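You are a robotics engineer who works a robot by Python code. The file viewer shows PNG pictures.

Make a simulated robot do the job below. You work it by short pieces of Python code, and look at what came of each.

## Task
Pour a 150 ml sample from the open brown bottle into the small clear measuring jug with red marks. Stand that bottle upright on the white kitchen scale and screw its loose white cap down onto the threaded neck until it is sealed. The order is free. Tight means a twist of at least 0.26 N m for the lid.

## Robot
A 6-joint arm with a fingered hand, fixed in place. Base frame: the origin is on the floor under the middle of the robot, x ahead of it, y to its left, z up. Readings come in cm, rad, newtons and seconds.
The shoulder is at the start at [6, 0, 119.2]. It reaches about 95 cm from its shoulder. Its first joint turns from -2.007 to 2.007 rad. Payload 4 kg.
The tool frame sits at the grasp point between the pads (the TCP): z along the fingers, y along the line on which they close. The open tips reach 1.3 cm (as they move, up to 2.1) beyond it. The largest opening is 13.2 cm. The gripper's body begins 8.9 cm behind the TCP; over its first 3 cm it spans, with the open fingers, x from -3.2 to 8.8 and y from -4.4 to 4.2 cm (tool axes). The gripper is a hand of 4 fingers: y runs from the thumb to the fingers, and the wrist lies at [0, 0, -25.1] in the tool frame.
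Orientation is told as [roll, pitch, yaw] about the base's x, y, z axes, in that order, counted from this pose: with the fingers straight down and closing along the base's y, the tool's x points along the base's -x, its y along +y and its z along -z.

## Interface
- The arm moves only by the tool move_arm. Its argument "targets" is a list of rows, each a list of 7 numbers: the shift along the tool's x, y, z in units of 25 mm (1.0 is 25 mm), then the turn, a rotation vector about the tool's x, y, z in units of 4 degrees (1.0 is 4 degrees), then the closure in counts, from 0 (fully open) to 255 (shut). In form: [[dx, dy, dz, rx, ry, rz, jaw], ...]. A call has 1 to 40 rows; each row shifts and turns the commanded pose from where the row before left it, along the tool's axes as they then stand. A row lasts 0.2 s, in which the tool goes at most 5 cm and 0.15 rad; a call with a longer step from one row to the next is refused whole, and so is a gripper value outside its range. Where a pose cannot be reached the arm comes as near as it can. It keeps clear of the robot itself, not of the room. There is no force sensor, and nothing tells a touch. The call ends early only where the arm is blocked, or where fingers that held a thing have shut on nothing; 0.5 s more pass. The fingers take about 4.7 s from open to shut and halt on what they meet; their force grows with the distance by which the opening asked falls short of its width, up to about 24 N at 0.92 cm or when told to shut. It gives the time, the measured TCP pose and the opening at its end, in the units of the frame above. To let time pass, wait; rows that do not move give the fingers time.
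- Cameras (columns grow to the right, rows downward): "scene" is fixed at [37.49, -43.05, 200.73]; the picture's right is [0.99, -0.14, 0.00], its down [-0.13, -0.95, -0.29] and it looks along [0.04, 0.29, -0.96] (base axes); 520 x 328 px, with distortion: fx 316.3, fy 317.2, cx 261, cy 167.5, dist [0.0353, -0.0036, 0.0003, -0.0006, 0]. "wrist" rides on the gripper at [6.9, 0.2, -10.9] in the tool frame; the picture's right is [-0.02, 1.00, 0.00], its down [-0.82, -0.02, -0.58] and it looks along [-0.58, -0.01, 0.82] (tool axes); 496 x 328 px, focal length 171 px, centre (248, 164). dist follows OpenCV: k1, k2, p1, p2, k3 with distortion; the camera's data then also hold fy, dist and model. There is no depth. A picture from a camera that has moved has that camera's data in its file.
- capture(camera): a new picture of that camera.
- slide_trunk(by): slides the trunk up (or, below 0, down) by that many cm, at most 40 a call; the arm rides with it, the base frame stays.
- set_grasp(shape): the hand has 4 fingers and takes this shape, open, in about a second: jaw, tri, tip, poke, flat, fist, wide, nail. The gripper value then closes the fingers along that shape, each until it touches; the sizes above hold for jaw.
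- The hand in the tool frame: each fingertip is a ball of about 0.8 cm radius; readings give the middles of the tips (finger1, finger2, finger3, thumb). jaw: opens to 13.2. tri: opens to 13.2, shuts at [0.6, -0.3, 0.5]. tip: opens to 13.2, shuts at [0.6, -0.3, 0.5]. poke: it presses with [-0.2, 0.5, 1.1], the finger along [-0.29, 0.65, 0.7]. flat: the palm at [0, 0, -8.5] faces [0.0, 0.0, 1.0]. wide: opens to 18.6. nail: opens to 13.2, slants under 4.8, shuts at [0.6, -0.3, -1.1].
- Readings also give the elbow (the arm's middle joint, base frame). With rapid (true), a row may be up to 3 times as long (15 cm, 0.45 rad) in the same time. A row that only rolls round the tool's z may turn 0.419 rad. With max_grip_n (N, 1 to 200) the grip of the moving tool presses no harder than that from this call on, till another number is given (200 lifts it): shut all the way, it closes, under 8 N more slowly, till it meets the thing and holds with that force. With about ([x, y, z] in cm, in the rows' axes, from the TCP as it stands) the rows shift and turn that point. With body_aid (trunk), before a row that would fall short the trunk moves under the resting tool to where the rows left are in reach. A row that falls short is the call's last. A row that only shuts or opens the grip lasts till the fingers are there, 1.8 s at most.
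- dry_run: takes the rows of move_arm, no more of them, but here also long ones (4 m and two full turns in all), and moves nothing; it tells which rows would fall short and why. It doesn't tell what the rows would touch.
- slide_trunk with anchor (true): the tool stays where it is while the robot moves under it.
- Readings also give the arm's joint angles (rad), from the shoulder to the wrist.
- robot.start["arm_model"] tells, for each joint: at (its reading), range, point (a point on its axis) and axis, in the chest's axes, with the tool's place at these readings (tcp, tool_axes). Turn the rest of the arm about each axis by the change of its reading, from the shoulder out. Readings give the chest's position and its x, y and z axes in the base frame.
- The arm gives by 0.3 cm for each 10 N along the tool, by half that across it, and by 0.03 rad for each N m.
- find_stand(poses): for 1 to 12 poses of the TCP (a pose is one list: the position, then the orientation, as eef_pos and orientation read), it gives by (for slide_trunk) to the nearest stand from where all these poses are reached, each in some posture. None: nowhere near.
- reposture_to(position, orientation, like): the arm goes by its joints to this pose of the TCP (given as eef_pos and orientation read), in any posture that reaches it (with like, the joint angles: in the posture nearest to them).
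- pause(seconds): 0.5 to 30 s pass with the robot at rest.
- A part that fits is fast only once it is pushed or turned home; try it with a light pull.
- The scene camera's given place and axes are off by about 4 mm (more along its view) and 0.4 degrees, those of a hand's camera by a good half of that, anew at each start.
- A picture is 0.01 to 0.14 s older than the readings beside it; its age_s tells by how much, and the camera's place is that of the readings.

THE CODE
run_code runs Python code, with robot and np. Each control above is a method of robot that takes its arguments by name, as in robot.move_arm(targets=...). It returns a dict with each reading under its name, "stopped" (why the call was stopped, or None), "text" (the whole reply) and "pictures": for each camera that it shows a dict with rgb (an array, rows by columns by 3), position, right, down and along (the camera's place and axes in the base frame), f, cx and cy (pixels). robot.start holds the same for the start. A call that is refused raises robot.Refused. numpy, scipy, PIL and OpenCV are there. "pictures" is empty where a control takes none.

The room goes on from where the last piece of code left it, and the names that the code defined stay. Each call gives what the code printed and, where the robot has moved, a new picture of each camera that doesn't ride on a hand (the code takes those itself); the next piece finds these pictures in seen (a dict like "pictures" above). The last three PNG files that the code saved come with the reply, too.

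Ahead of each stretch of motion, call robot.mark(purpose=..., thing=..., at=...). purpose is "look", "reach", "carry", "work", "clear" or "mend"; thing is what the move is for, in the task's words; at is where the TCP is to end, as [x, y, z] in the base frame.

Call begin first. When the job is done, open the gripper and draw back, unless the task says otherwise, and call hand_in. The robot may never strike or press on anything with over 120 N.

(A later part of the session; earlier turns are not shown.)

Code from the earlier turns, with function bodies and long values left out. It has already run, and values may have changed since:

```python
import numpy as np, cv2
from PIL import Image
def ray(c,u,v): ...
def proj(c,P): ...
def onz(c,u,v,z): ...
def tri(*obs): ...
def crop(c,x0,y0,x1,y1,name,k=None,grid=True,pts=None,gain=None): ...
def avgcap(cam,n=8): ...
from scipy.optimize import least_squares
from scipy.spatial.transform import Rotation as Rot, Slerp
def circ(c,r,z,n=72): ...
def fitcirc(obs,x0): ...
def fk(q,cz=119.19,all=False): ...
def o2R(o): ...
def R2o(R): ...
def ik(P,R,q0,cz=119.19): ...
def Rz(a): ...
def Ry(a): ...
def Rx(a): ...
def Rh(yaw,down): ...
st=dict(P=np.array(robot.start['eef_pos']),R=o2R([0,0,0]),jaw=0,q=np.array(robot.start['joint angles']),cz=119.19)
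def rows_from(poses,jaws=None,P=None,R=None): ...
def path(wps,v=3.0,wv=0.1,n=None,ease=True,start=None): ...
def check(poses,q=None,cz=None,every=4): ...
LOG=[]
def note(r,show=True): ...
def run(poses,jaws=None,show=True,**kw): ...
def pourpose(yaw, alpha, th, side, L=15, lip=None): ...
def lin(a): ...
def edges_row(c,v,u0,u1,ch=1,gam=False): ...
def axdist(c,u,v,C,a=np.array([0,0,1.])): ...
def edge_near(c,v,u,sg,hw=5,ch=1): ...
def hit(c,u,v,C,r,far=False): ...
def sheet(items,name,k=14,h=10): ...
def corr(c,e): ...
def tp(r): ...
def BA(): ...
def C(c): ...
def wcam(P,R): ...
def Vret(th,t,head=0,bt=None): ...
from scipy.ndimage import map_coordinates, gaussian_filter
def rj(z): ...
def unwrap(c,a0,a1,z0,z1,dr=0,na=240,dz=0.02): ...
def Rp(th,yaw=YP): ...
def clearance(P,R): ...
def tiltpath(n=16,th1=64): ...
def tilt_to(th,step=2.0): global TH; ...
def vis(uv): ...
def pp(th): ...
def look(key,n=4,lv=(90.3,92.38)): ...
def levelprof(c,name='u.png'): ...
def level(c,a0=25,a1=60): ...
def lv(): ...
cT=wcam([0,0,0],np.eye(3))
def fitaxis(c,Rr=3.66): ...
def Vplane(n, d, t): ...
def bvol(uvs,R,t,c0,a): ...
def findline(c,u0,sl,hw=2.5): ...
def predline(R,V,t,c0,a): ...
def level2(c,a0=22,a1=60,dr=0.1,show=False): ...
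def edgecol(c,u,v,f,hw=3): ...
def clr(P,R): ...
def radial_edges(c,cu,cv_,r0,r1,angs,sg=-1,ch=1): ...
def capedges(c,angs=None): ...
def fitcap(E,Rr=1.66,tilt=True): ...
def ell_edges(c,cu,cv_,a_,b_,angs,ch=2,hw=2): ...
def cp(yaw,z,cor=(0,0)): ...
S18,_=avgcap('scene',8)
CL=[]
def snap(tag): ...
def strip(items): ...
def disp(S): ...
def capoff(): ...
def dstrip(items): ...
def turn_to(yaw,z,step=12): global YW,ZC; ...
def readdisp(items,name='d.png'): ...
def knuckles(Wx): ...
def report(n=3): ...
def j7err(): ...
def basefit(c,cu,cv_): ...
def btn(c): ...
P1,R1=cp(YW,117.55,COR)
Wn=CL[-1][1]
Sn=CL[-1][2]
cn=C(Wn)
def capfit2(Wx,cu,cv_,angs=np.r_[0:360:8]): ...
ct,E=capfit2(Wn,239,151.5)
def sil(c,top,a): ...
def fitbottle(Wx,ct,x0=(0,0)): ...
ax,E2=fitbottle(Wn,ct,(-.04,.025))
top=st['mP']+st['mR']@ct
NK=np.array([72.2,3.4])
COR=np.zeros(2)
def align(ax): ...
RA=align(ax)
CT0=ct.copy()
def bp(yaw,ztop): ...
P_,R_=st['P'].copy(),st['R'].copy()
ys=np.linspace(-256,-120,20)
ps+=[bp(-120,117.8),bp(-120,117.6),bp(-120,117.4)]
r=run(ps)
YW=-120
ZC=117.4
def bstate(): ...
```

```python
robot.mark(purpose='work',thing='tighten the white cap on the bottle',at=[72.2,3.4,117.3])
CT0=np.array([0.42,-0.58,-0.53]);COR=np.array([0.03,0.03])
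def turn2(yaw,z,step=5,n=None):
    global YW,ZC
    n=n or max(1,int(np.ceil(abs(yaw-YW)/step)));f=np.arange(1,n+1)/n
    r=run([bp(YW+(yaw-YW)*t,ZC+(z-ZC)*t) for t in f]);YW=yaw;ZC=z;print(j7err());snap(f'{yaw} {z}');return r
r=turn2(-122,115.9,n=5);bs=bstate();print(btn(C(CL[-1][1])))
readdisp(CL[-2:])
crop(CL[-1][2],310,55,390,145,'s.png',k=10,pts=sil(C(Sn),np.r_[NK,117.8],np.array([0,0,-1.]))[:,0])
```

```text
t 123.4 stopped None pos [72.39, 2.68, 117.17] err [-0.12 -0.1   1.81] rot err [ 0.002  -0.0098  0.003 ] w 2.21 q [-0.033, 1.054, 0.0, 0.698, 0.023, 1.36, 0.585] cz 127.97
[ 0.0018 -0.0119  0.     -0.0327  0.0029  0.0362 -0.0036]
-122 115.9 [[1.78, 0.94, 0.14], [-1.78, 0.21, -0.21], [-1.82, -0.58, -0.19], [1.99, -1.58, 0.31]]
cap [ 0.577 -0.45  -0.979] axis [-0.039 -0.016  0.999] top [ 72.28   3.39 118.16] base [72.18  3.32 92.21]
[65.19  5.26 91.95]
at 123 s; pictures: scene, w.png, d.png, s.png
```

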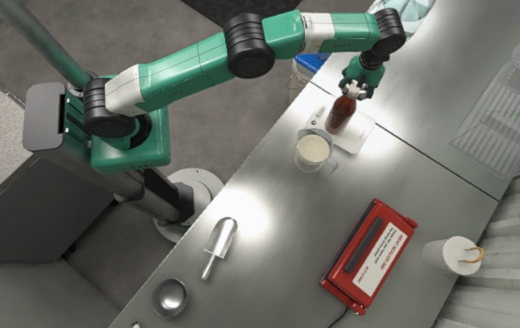

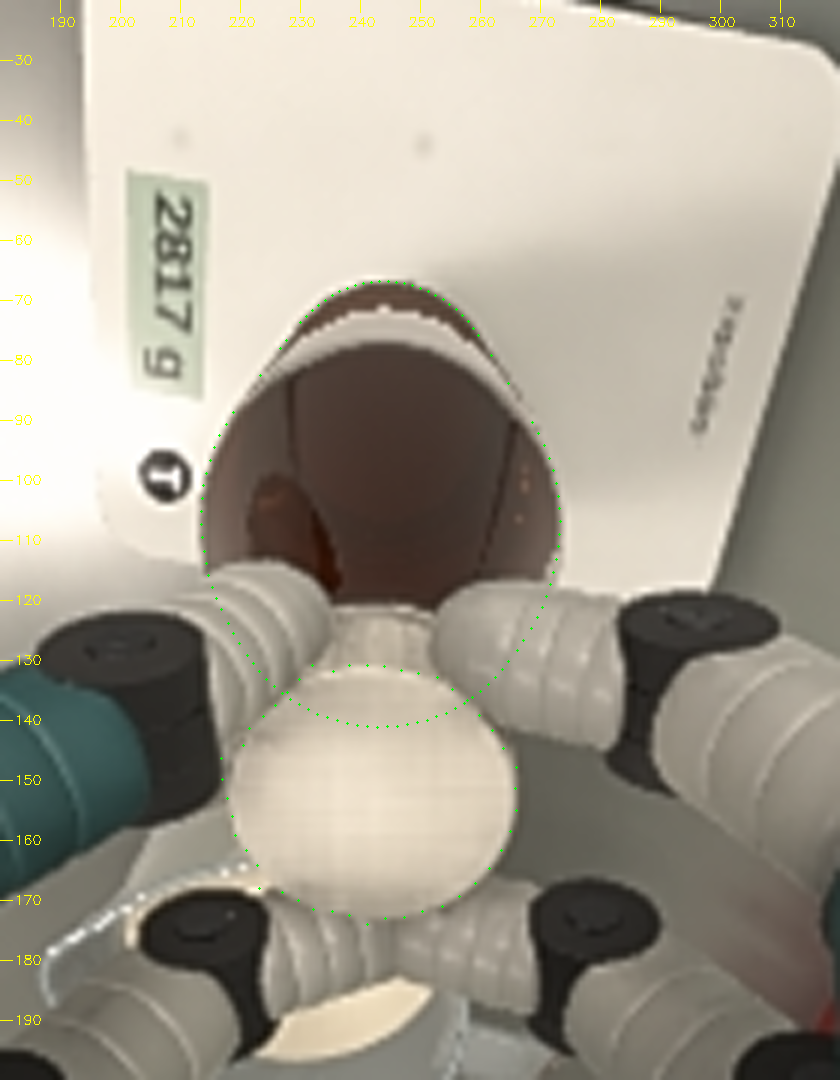

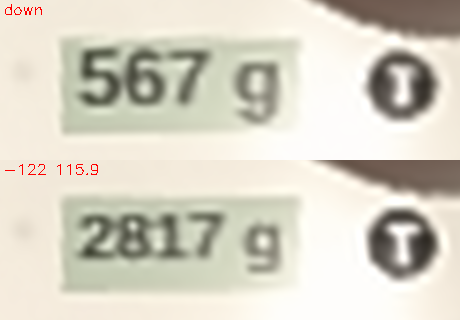

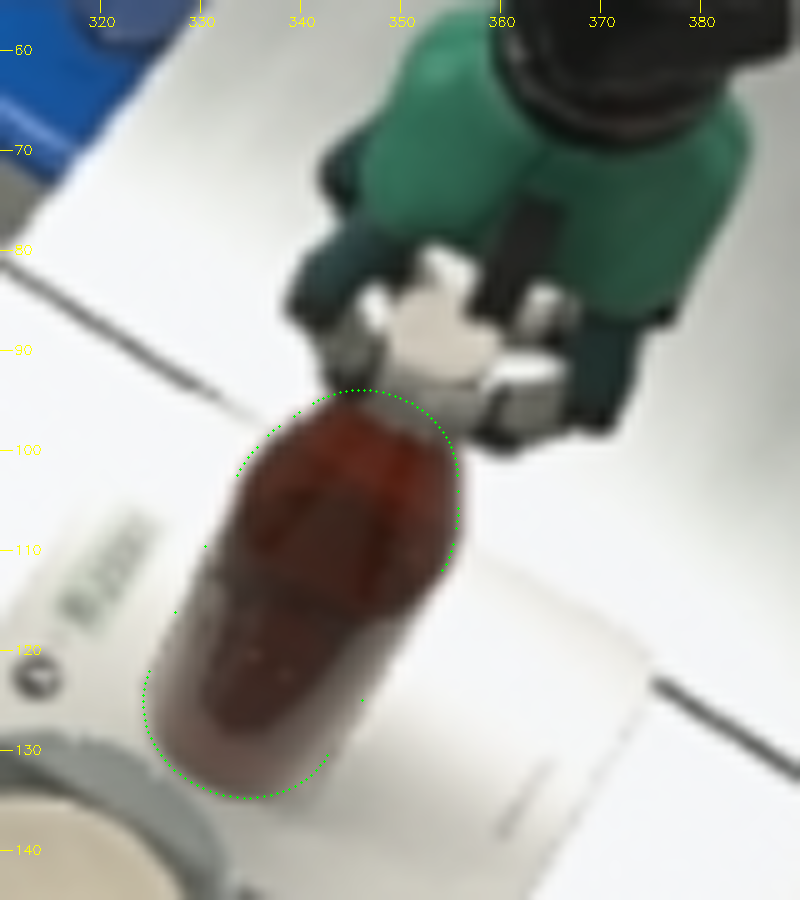

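```python
CT0=np.array([0.42,-0.50,-0.53]);COR=np.array([0.06,0.03])
def ribs(items):
    Image.fromarray(np.hstack([cv2.resize(np.clip(x[1]['rgb'][110:180,210:275],0,255).astype(np.uint8),None,fx=7,fy=7,interpolation=cv2.INTER_CUBIC) for x in items])).save('r.png')
r=turn2(-142,115.9)
if Rot.from_matrix(st['mR']@st['R'].T).as_rotvec()[2]<0.018 and st['mP'][2]>116.85: r=turn2(-162,115.9)
ribs(CL[-3:]);readdisp(CL[-3:]);strip(CL[-3:])
```

```text
t 124.6 stopped None pos [72.19, 2.82, 117.13] err [-0.06  0.04  1.77] rot err [ 0.0104 -0.012   0.0023] w 2.25 q [-0.035, 1.033, 0.0, 0.749, 0.021, 1.323, 0.934] cz 127.95
[ 0.0033 -0.0131  0.     -0.0244  0.0096  0.0276 -0.0089]
-142 115.9 [[1.79, 0.94, 0.01], [-1.8, 0.28, -0.18], [-1.83, -0.41, -0.26], [2.05, -1.59, 0.27]]
t 125.8 stopped None pos [71.88, 3.02, 117.01] err [-0.15  0.19  1.65] rot err [ 0.0123 -0.019   0.0076] w 2.27 q [-0.04, 1.009, 0.0, 0.805, 0.012, 1.281, 1.286] cz 127.96
[ 0.0028 -0.0244  0.      0.0035  0.011   0.0031 -0.0132]
-162 115.9 [[1.79, 0.94, 0.01], [-1.74, 0.53, 0.05], [-1.83, -0.41, -0.26], [2.05, -1.59, 0.27]]
at 126 s; pictures: scene, r.png, d.png, strip.png
```

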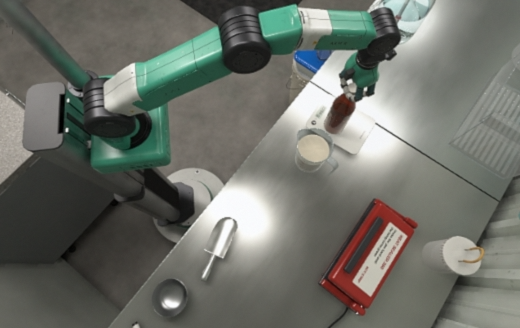

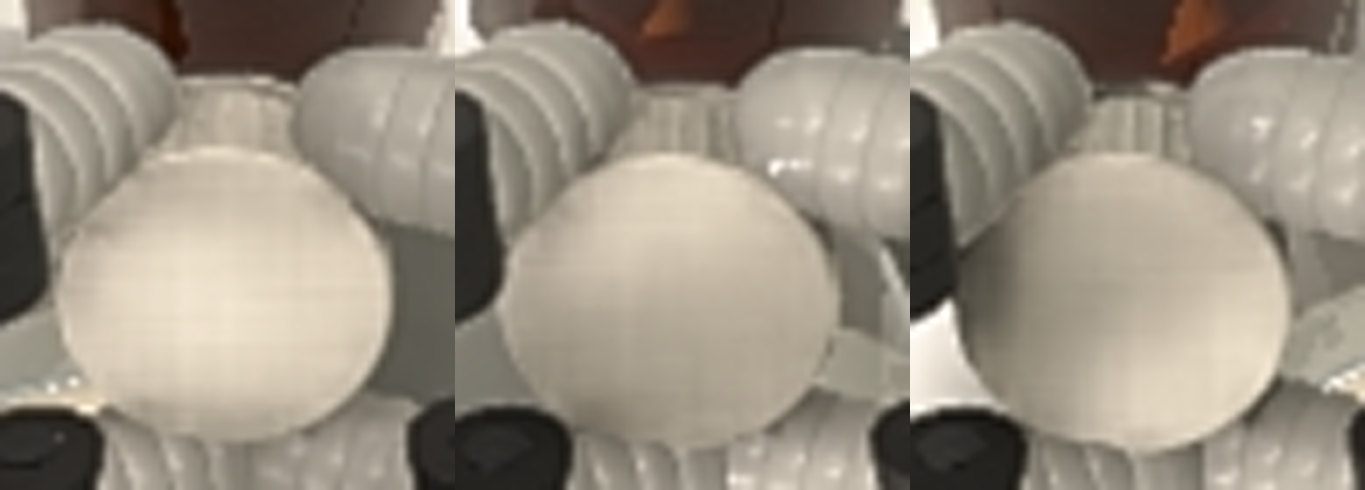

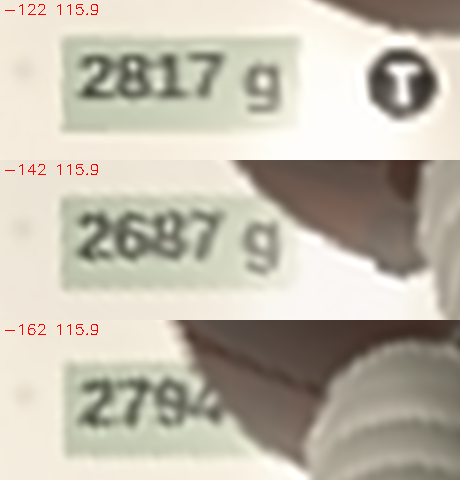

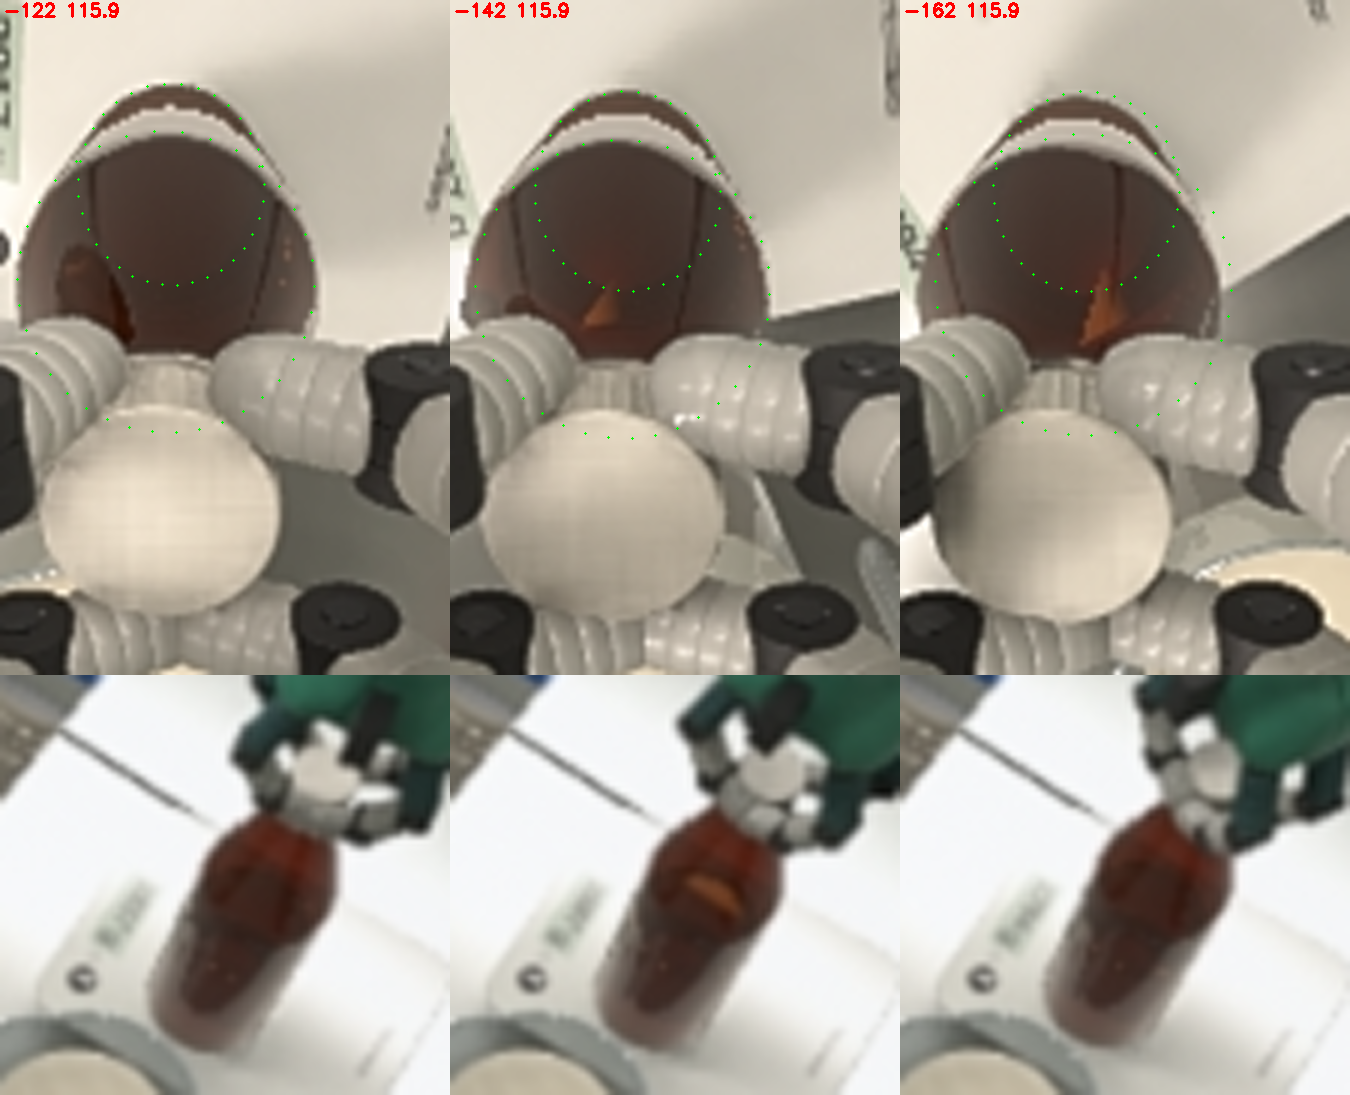

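```python
def shift(A,Bm,box):
    y0,y1,x0,x1=box;a=A['rgb'].mean(2);b=Bm['rgb'].mean(2);a=a-gaussian_filter(a,2.5);b=b-gaussian_filter(b,2.5);y,x=np.mgrid[y0:y1,x0:x1]
    return least_squares(lambda p:(map_coordinates(b,[y+p[1],x+p[0]],order=3)*p[2]-a[y,x]).ravel(),[0.01,0.01,1],diff_step=1e-2).x[:2].round(2)
ref=[x for x in CL if x[0]=='down'][0]
for x in CL[-4:]:
    P,R=tp(x[3]);u,v=proj(cT,CT0)[0];ct,E=capfit2(x[1],u,v);ax,_=fitbottle(x[1],ct,(-.04,-.015));top=P+R@ct
    print(x[0],'scene base',shift(ref[2],x[2],(124,137,321,340)),'shoulder',shift(ref[2],x[2],(102,118,350,361)),shift(ref[2],x[2],(97,112,328,341)),'btn',shift(S18,x[2],(117,128,308,319)),'logo',shift(S18,x[2],(128,156,350,370)))
    print('   cap',ct,'ax',ax.round(3),'top',top.round(2),'base',(top+25.95*R@ax).round(2))
for x in CL[5:12]: print(x[0],shift(S18,x[2],(124,137,321,340)),shift(S18,x[2],(102,118,350,361)))
for r_,P_,R_ in LOG[-19:]:
    P,R=tp(r_);print(r_['time'],'tool-frame rot err',Rot.from_matrix(R_.T@R).as_rotvec().round(4),'pos',(R_.T@(P-P_)).round(2))
```

```text
down scene base [0. 0.] shoulder [-0. -0.] [ 0. -0.] btn [-0. -0.] logo [ 0. -0.]
   cap [ 0.501 -0.591 -0.675] ax [-0.031 -0.003  1.   ] top [ 72.16   3.51 118.16] base [72.17  3.46 92.21]
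-122 115.9 scene base [0.06 0.02] shoulder [0.08 0.24] [0.11 0.06] btn [-0.    0.01] logo [-0.01  0.  ]
   cap [ 0.536 -0.446 -0.919] ax [-0.038 -0.017  0.999] top [ 72.27   3.35 118.1 ] base [72.17  3.32 92.15]
-142 115.9 scene base [-0.34 -0.18] shoulder [-0.75  0.31] [-0.48 -0.32] btn [-0.01  0.  ] logo [-0.   -0.01]
   cap [ 0.514 -0.548 -1.028] ax [-0.045 -0.009  0.999] top [ 72.22   3.55 118.18] base [72.15  3.6  92.23]
-162 115.9 scene base [-0.6  -0.61] shoulder [-0.92 -0.07] [-0.71 -0.63] btn [-0.01  0.  ] logo [ 0.01 -0.01]
   cap [ 0.509 -0.555 -1.029] ax [-0.052 -0.003  0.999] top [ 72.14   3.69 118.06] base [72.07  3.74 92.11]
117.8 [-0.06 -0.06] [-0.03 -0.41]
-11 117.5 [-0.29 -0.29] [-0.05 -0.53]
-101 117.25 [-0.14 -0.61] [-0.02 -0.7 ]
-151 116.7 [-0.09 -0.52] [-0.09 -0.53]
-199 116.1 [-0.5  -0.33] [-0.85 -0.2 ]
-227 116.1 [-0.07 -0.35] [-0.03 -0.46]
-256 116.05 [-0.13 -0.38] [-0.02 -0.76]
97.9 tool-frame rot err [ 0.004  -0.002   0.0068] pos [ 0.09  0.06 -0.38]
98.8 tool-frame rot err [-0.001  -0.002   0.0068] pos [ 0.12 -0.1  -0.06]
99.7 tool-frame rot err [ 0.001  -0.003   0.0068] pos [ 0.05 -0.05 -0.13]
100.3 tool-frame rot err [-0.001  -0.002   0.0068] pos [0.18 0.03 0.01]
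100.9 tool-frame rot err [ 0.     -0.004   0.0078] pos [ 0.12  0.05 -0.16]
103.0 tool-frame rot err [-0.007 -0.005 -0.001] pos [-0.11 -0.1  -0.35]
105.0 tool-frame rot err [-0.005  -0.007  -0.0048] pos [-0.09  0.01 -0.36]
106.8 tool-frame rot err [-0.003   0.002   0.0016] pos [-0.06  0.1  -0.9 ]
108.7 tool-frame rot err [0.006 0.005 0.001] pos [-0.04  0.17 -1.33]
110.0 tool-frame rot err [ 0.004  -0.001  -0.0027] pos [ 0.02  0.18 -1.28]
111.3 tool-frame rot err [ 0.007  -0.006  -0.0068] pos [-0.07  0.11 -1.31]
113.7 tool-frame rot err [-0.     -0.003  -0.0009] pos [ 0.02 -0.1  -0.32]
114.2 tool-frame rot err [-0.     -0.003  -0.0009] pos [ 0.02 -0.11 -0.3 ]
116.2 tool-frame rot err [-0.002  -0.003  -0.0009] pos [ 0.06 -0.05  0.02]
116.8 tool-frame rot err [-0.     -0.003  -0.0009] pos [ 0.06 -0.07  0.03]
122.0 tool-frame rot err [0.0026 0.0008 0.0047] pos [-0.02 -0.06 -0.61]
123.4 tool-frame rot err [-0.0071  0.0069 -0.0031] pos [-0.1  -0.04 -1.81]
124.6 tool-frame rot err [ 0.0008  0.0159 -0.0022] pos [ 0.02 -0.05 -1.77]
125.8 tool-frame rot err [ 0.006   0.0219 -0.0072] pos [-0.04 -0.22 -1.65]
at 126 s; pictures: none, as the robot has not moved
```

```python
def turn3(yaw,z,dtilt=(0,0),dnk=(0,0),n=5):
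    global YW,ZC,RA,NK
    RA0=RA.copy();NK0=NK.copy();ps=[]
    for t in np.arange(1,n+1)/n:
        t2=min(1,t*2);RA=RA0@Rot.from_rotvec(np.r_[dtilt,0]*t2).as_matrix();NK=NK0+np.array(dnk)*t2;ps.append(bp(YW+(yaw-YW)*t**1.3,ZC+(z-ZC)*t2))
    r=run(ps);YW=yaw;ZC=z;snap(f'{yaw} {z}');x=CL[-1]
    print('  tool rot err',Rot.from_matrix(st['R'].T@st['mR']).as_rotvec().round(4),'j7',j7err()[6],'scene base',shift(ref[2],x[2],(124,137,321,340)),'shoulder',shift(ref[2],x[2],(102,118,350,361)),shift(ref[2],x[2],(97,112,328,341)),'btn',shift(S18,x[2],(117,128,308,319)))
    return r
r=turn3(-186,115.4,(0.004,0.028),(-0.1,0.2),6)
bs=bstate();ribs(CL[-3:]);readdisp(CL[-3:])
```

```text
t 127.4 stopped None pos [71.78, 3.26, 117.0] err [0.06 0.09 2.15] rot err [ 0.0129 -0.0192  0.0119] w 2.27 q [-0.049, 0.977, 0.0, 0.876, 0.002, 1.216, 1.712] cz 127.89
-186 115.4 [[1.79, 0.94, 0.01], [-1.74, 0.53, 0.05], [-1.76, -0.32, -0.42], [2.01, -1.55, 0.31]]
  tool rot err [ 0.0155  0.0178 -0.011 ] j7 -0.0208 scene base [-0.57 -0.76] shoulder [-0.62 -1.06] [-0.6  -1.14] btn [-0.01  0.  ]
cap [ 0.503 -0.537 -1.029] axis [-0.074  0.011  0.997] top [ 72.25   3.74 118.07] base [72.26  3.78 92.12]
at 127 s; pictures: scene, w.png, r.png, d.png
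```

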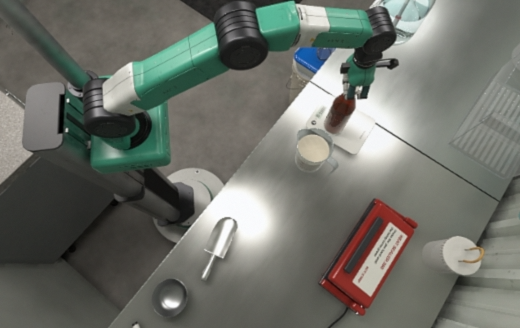

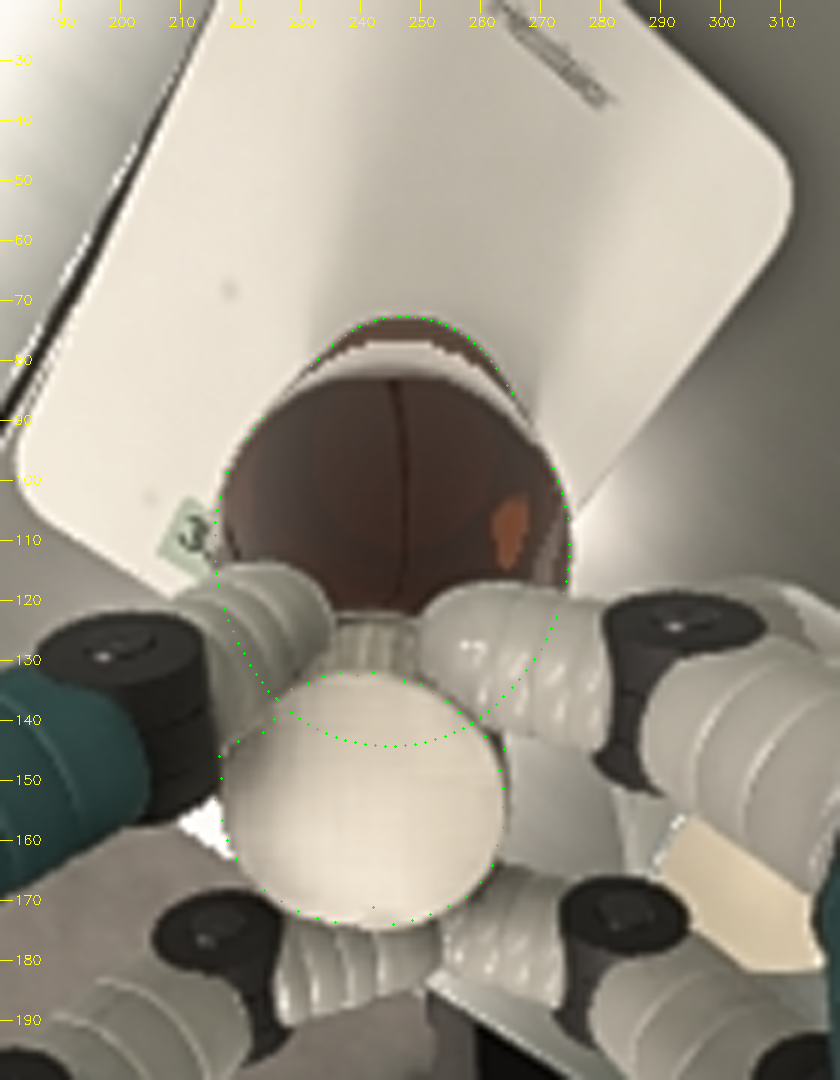

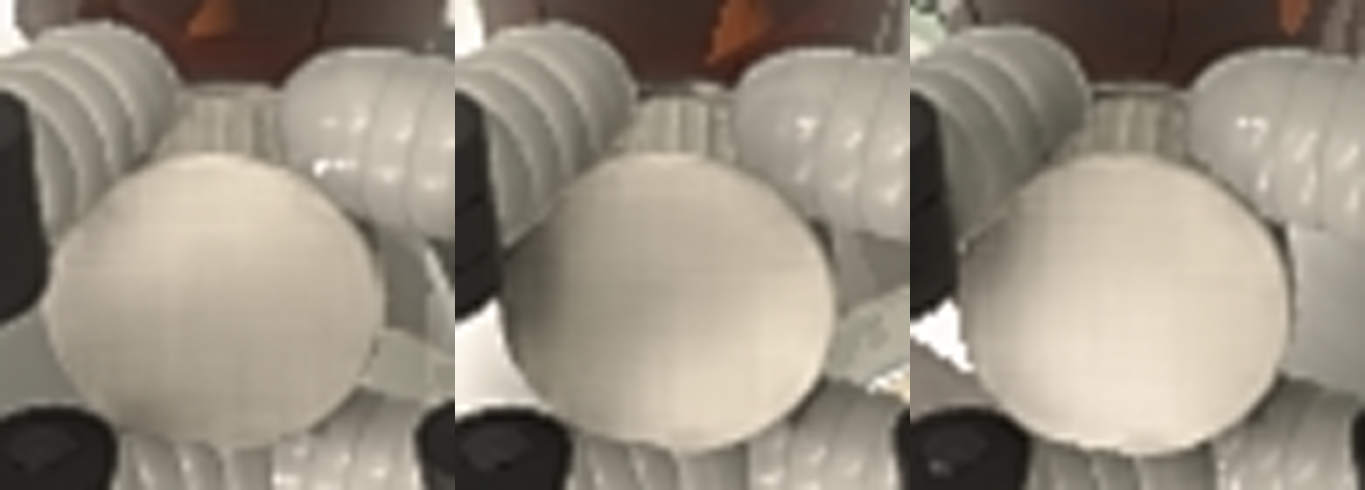

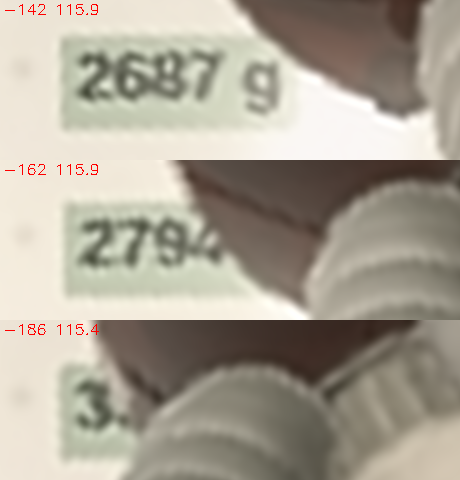

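```python
r=turn3(-204,115.4,(0,0),(0,0.05),5)
bs=bstate();ribs(CL[-3:])
crop(CL[-1][2],310,55,390,145,'s.png',k=10,pts=sil(C(Sn),np.r_[NK,117.8],np.array([0,0,-1.]))[:,0])
```

```text
t 128.9 stopped None pos [71.56, 3.59, 116.93] err [-0.04  0.21  2.08] rot err [ 0.0089 -0.0212  0.0081] w 2.27 q [-0.061, 0.976, 0.0, 0.88, -0.023, 1.218, 2.051] cz 127.89
-204 115.4 [[1.81, 0.79, -0.03], [-1.74, 0.53, 0.05], [-1.76, -0.32, -0.42], [2.01, -1.55, 0.31]]
  tool rot err [ 0.0172  0.0158 -0.0071] j7 -0.0117 scene base [-0.81 -1.38] shoulder [-0.8  -1.24] [-0.79 -1.21] btn [-0. -0.]
cap [ 0.534 -0.539 -1.057] axis [-0.075  0.01   0.997] top [ 72.19   3.89 118.03] base [72.16  4.   92.08]
at 129 s; pictures: scene, w.png, r.png, s.png
```

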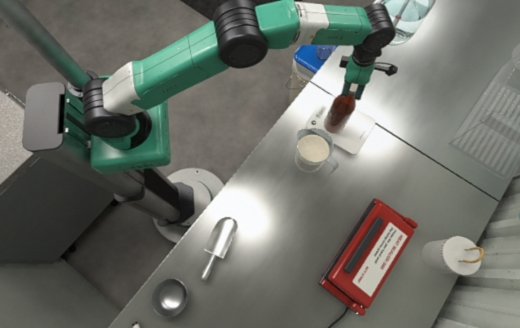

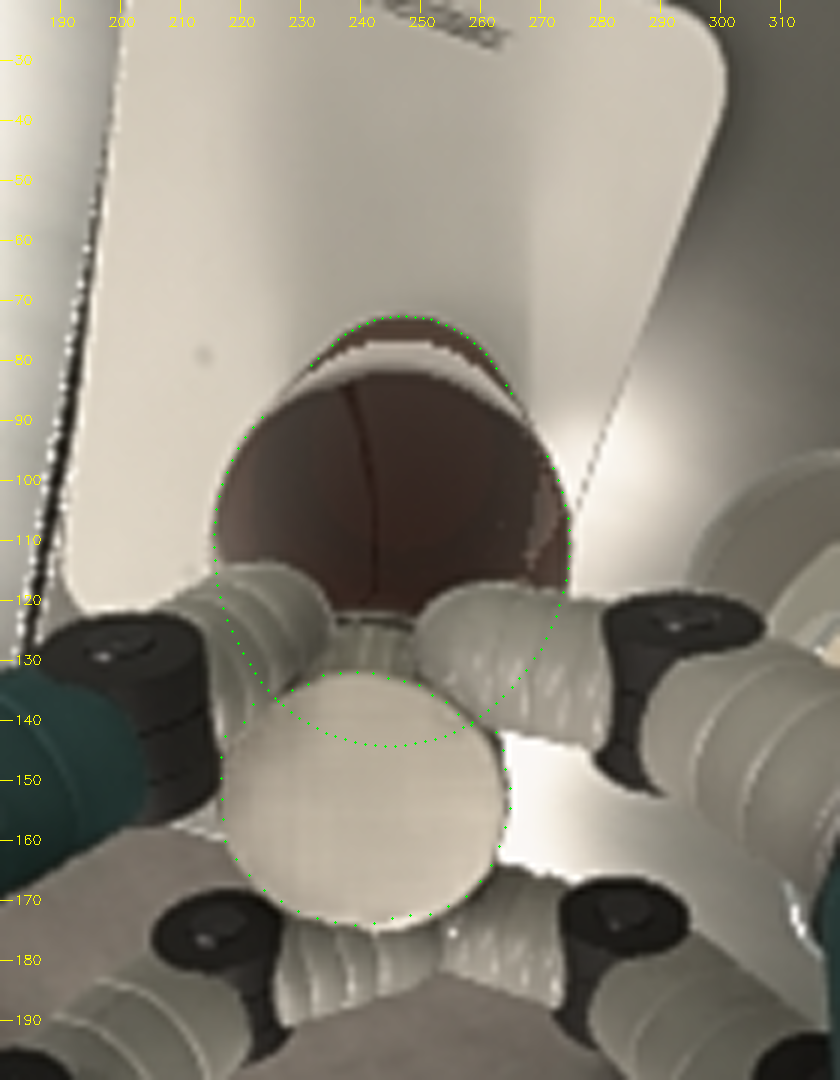

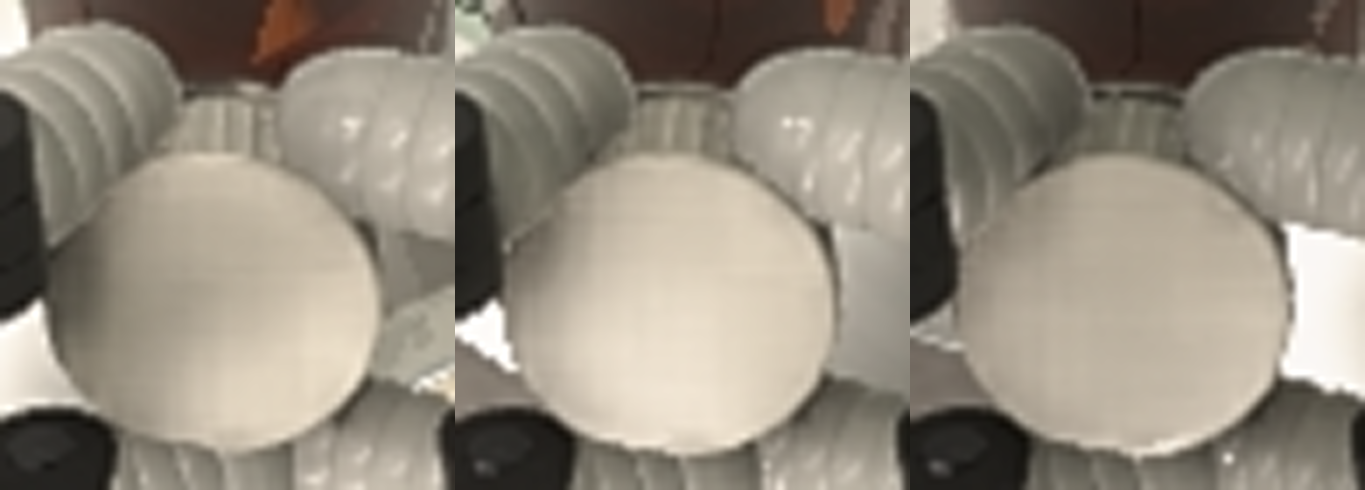

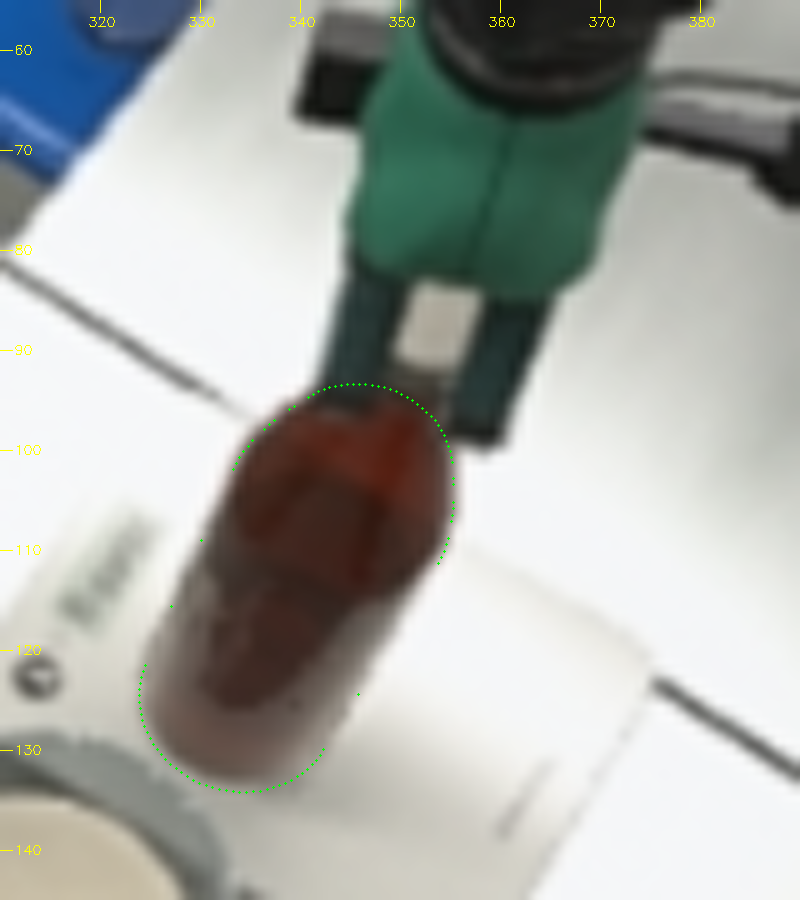

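```python
r=turn3(-226,114.65,(0.008,0.004),(0,0.2),7)
bs=bstate();ribs(CL[-3:]);dstrip(CL[-4:])
```

```text
t 130.8 stopped None pos [71.36, 4.05, 116.83] err [-0.17  0.24  2.74] rot err [ 0.0058 -0.033   0.007 ] w 2.25 q [-0.075, 0.976, 0.0, 0.888, -0.042, 1.206, 2.456] cz 127.92
-226 114.65 [[1.88, 0.8, -0.12], [-1.77, 0.71, 0.01], [-1.76, -0.32, -0.42], [2.01, -1.55, 0.31]]
  tool rot err [ 0.0281  0.0187 -0.0054] j7 -0.0084 scene base [-0.89 -1.95] shoulder [-1.11 -2.04] [-1.08 -1.96] btn [-0. -0.]
cap [ 0.365 -0.523 -0.794] axis [-0.079  0.026  0.997] top [ 71.92   4.18 117.67] base [72.06  4.32 91.72]
at 131 s; pictures: scene, w.png, r.png, d.png
```

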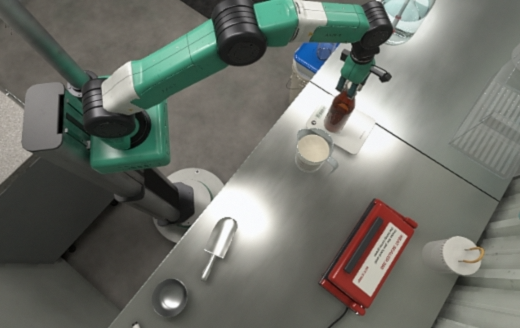

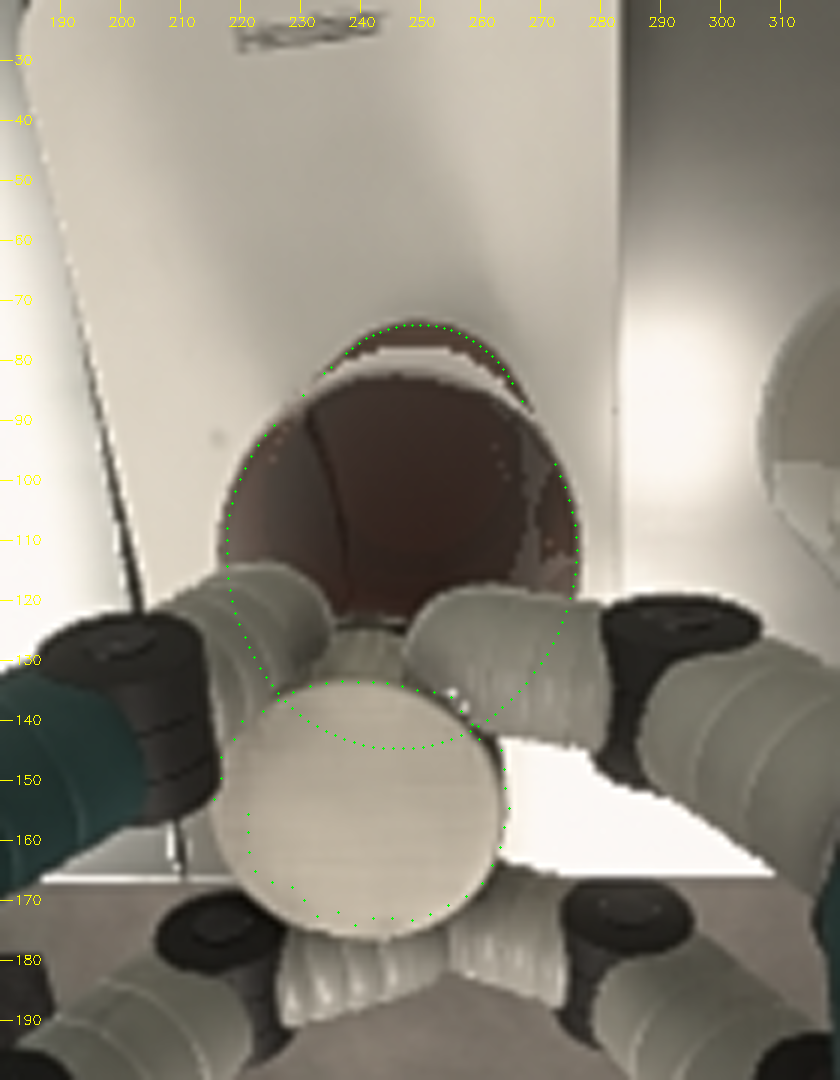

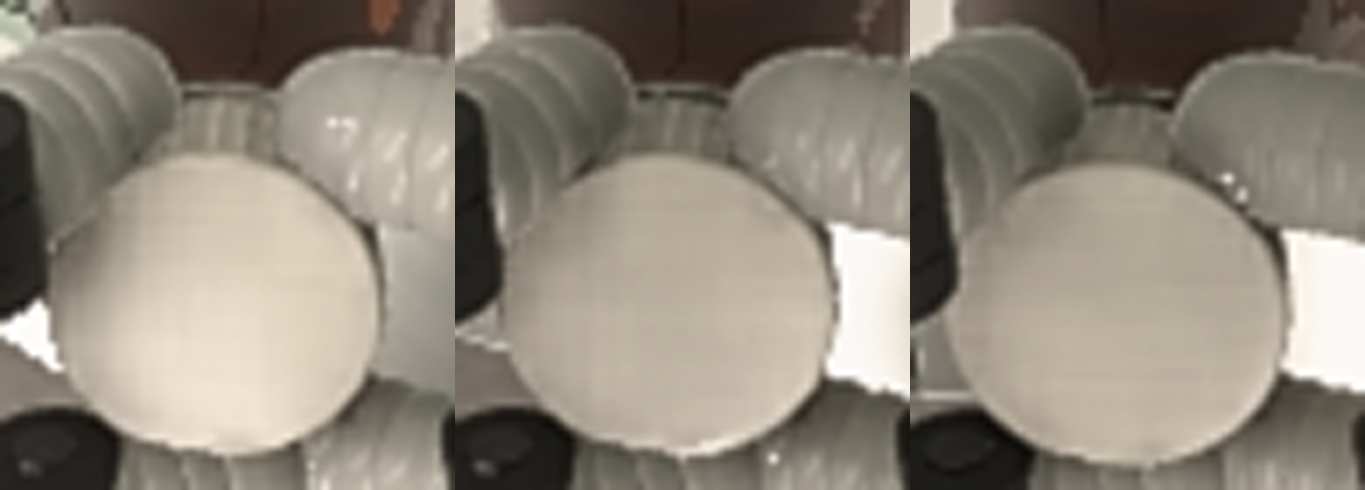

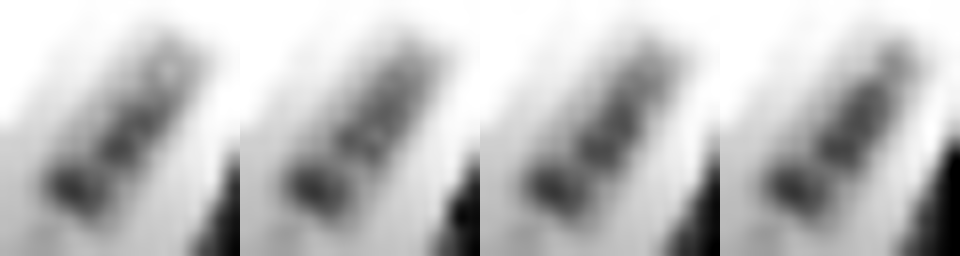

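```python
robot.mark(purpose='clear',thing='let go of the tightened white cap',at=[71.6,4.0,116.0])
ps=[];js=[]
for y,z,j in [(-229,115.1,255),(-232,115.55,255),(-235,115.7,218),(-238,115.7,211),(-241,115.7,204),(-244,115.7,197),(-247,115.7,190),(-250,115.7,190),(-252,115.7,190)]:
    ps.append(bp(y,z));js.append(j)
check(ps,every=8)
r=run(ps,js);YW=-252;ZC=115.7;print(r['fingertips'])
snap('rel');x=CL[-1]
print('scene base',shift(CL[-2][2],x[2],(124,137,321,340)),'shoulder',shift(CL[-2][2],x[2],(102,118,350,361)))
crop(x[1],170,50,330,210,'w.png')
crop(x[2],310,55,390,145,'s.png',k=10,pts=sil(C(Sn),np.r_[72.05,4.2,117.8],np.array([0,0,-1.]))[:,0])
```

```text
0 [ 71.5   3.8 114.5] [-0.08  1.01  0.    0.88 -0.05  1.21  2.52] 0.0
8 [ 71.6   4.1 115.1] [-0.08  1.03  0.    0.82 -0.06  1.27  2.93] 0.0
max dq 0.062
t 133.1 stopped None pos [71.44, 4.22, 115.43] err [-0.13  0.13  0.29] rot err [ 0.0001  0.0003 -0.0032] w 3.03 q [-0.086, 1.026, 0.0, 0.819, -0.061, 1.279, 2.93] cz 127.92
[[1.79, 1.34, -0.09], [-1.8, 1.21, 0.14], [-1.75, -0.99, -0.19], [2.09, -2.03, 0.39]]
rel [[1.79, 1.34, -0.09], [-1.8, 1.21, 0.14], [-1.75, -0.99, -0.19], [2.09, -2.03, 0.39]]
scene base [ 0.45 -0.21] shoulder [0.8 0. ]
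at 133 s; pictures: scene, w.png, s.png
```

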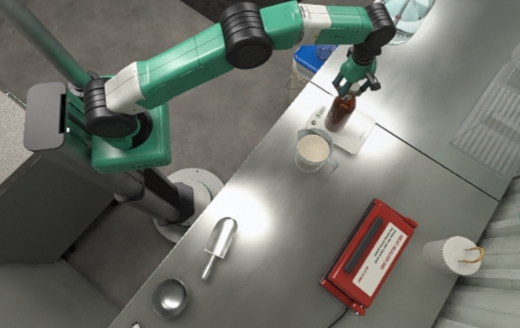

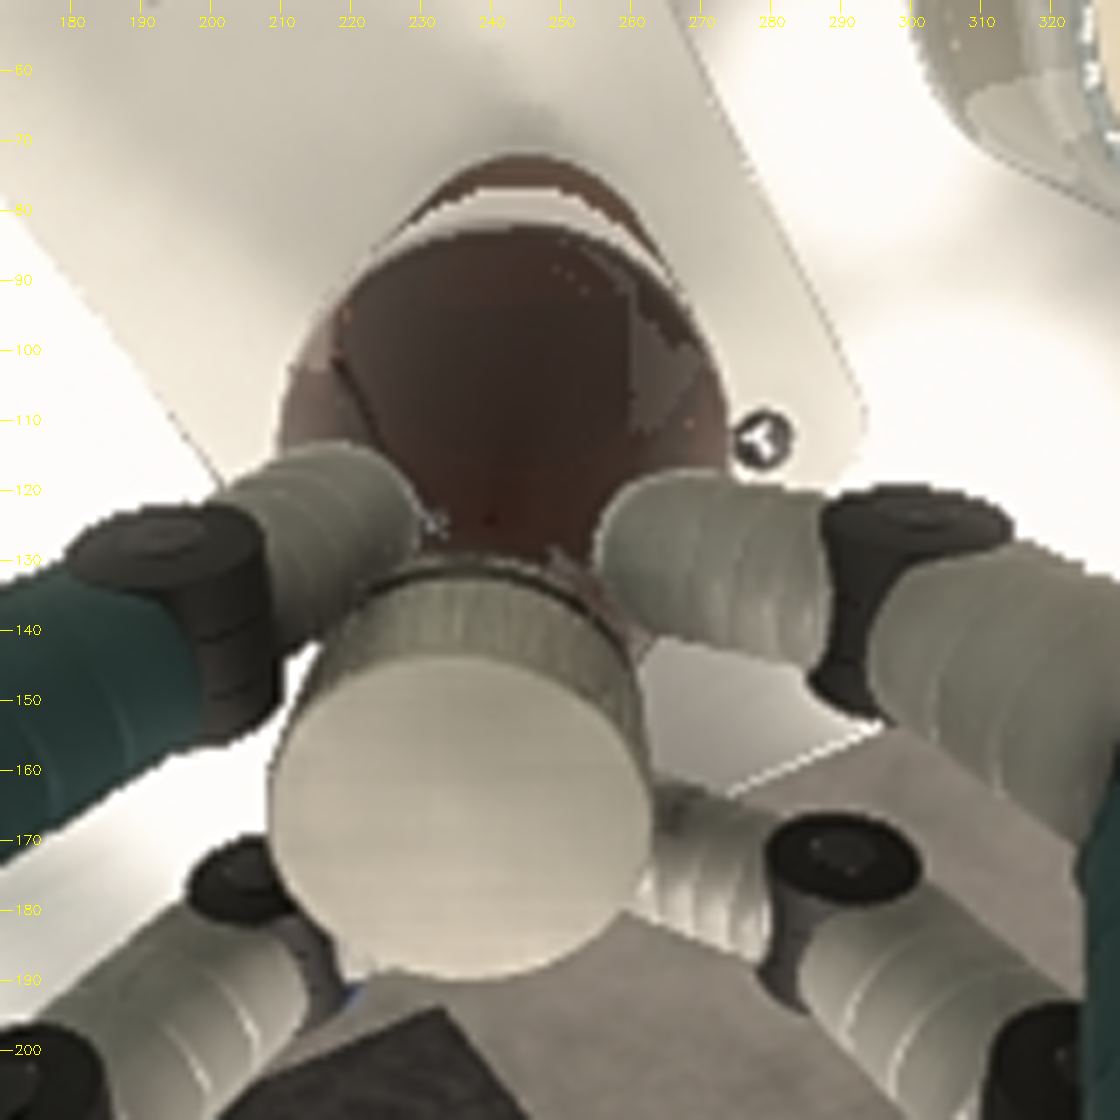

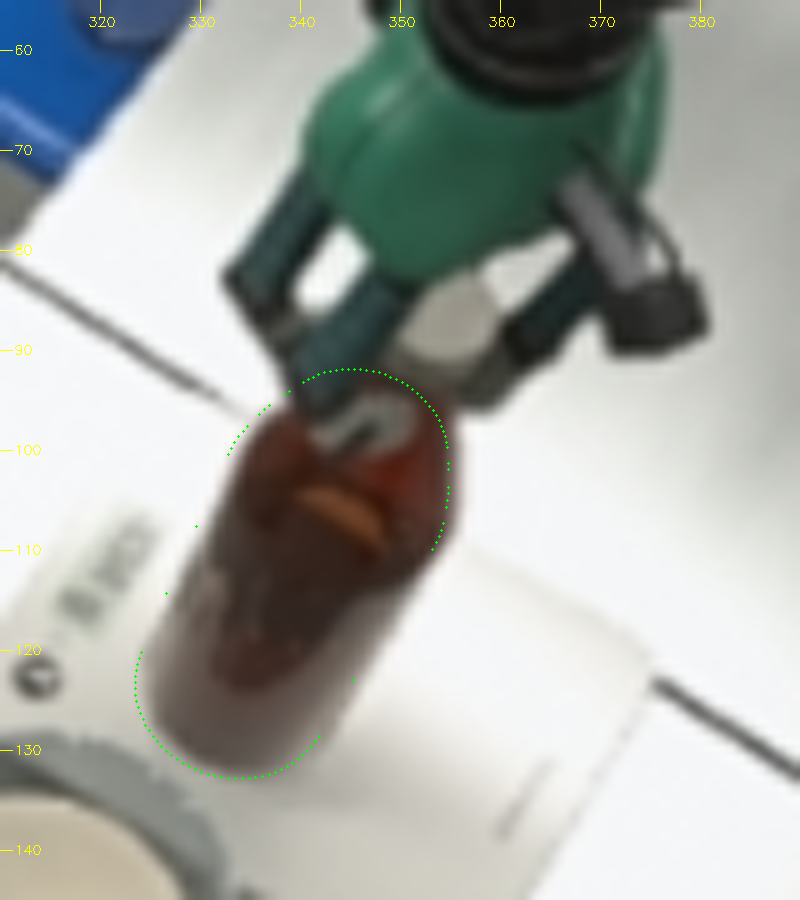

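```python
P_,R_=st['P'].copy(),st['R']
r=run([(P_+R_@np.array([-0.15,0,0])*t,R_) for t in (.3,.6,1,1)],[180,170,160,150]);print(r['fingertips'])
snap('rel2');x=CL[-1]
print('scene base',shift(CL[-2][2],x[2],(124,137,321,340)),'shoulder',shift(CL[-2][2],x[2],(102,118,350,361)))
crop(x[1],170,50,330,210,'w.png')
crop(x[2],310,55,390,145,'s.png',k=10,pts=sil(C(Sn),np.r_[72.25,4.25,117.8],np.array([0,0,-1.]))[:,0])
```

```text
t 135.9 stopped None pos [71.54, 4.22, 114.99] err [ 0.02 -0.02 -0.14] rot err [-0.0002  0.0012 -0.0023] w 5.32 q [-0.089, 1.028, 0.0, 0.82, -0.061, 1.276, 2.934] cz 127.92
[[1.85, 3.53, 0.49], [-1.82, 3.48, 0.57], [-1.75, -3.52, 0.5], [1.77, -3.42, 0.64]]
rel2 [[1.85, 3.53, 0.49], [-1.82, 3.48, 0.57], [-1.75, -3.52, 0.5], [1.77, -3.42, 0.64]]
scene base [-0.05  0.02] shoulder [-0.1 -0.3]
at 136 s; pictures: scene, w.png, s.png
```

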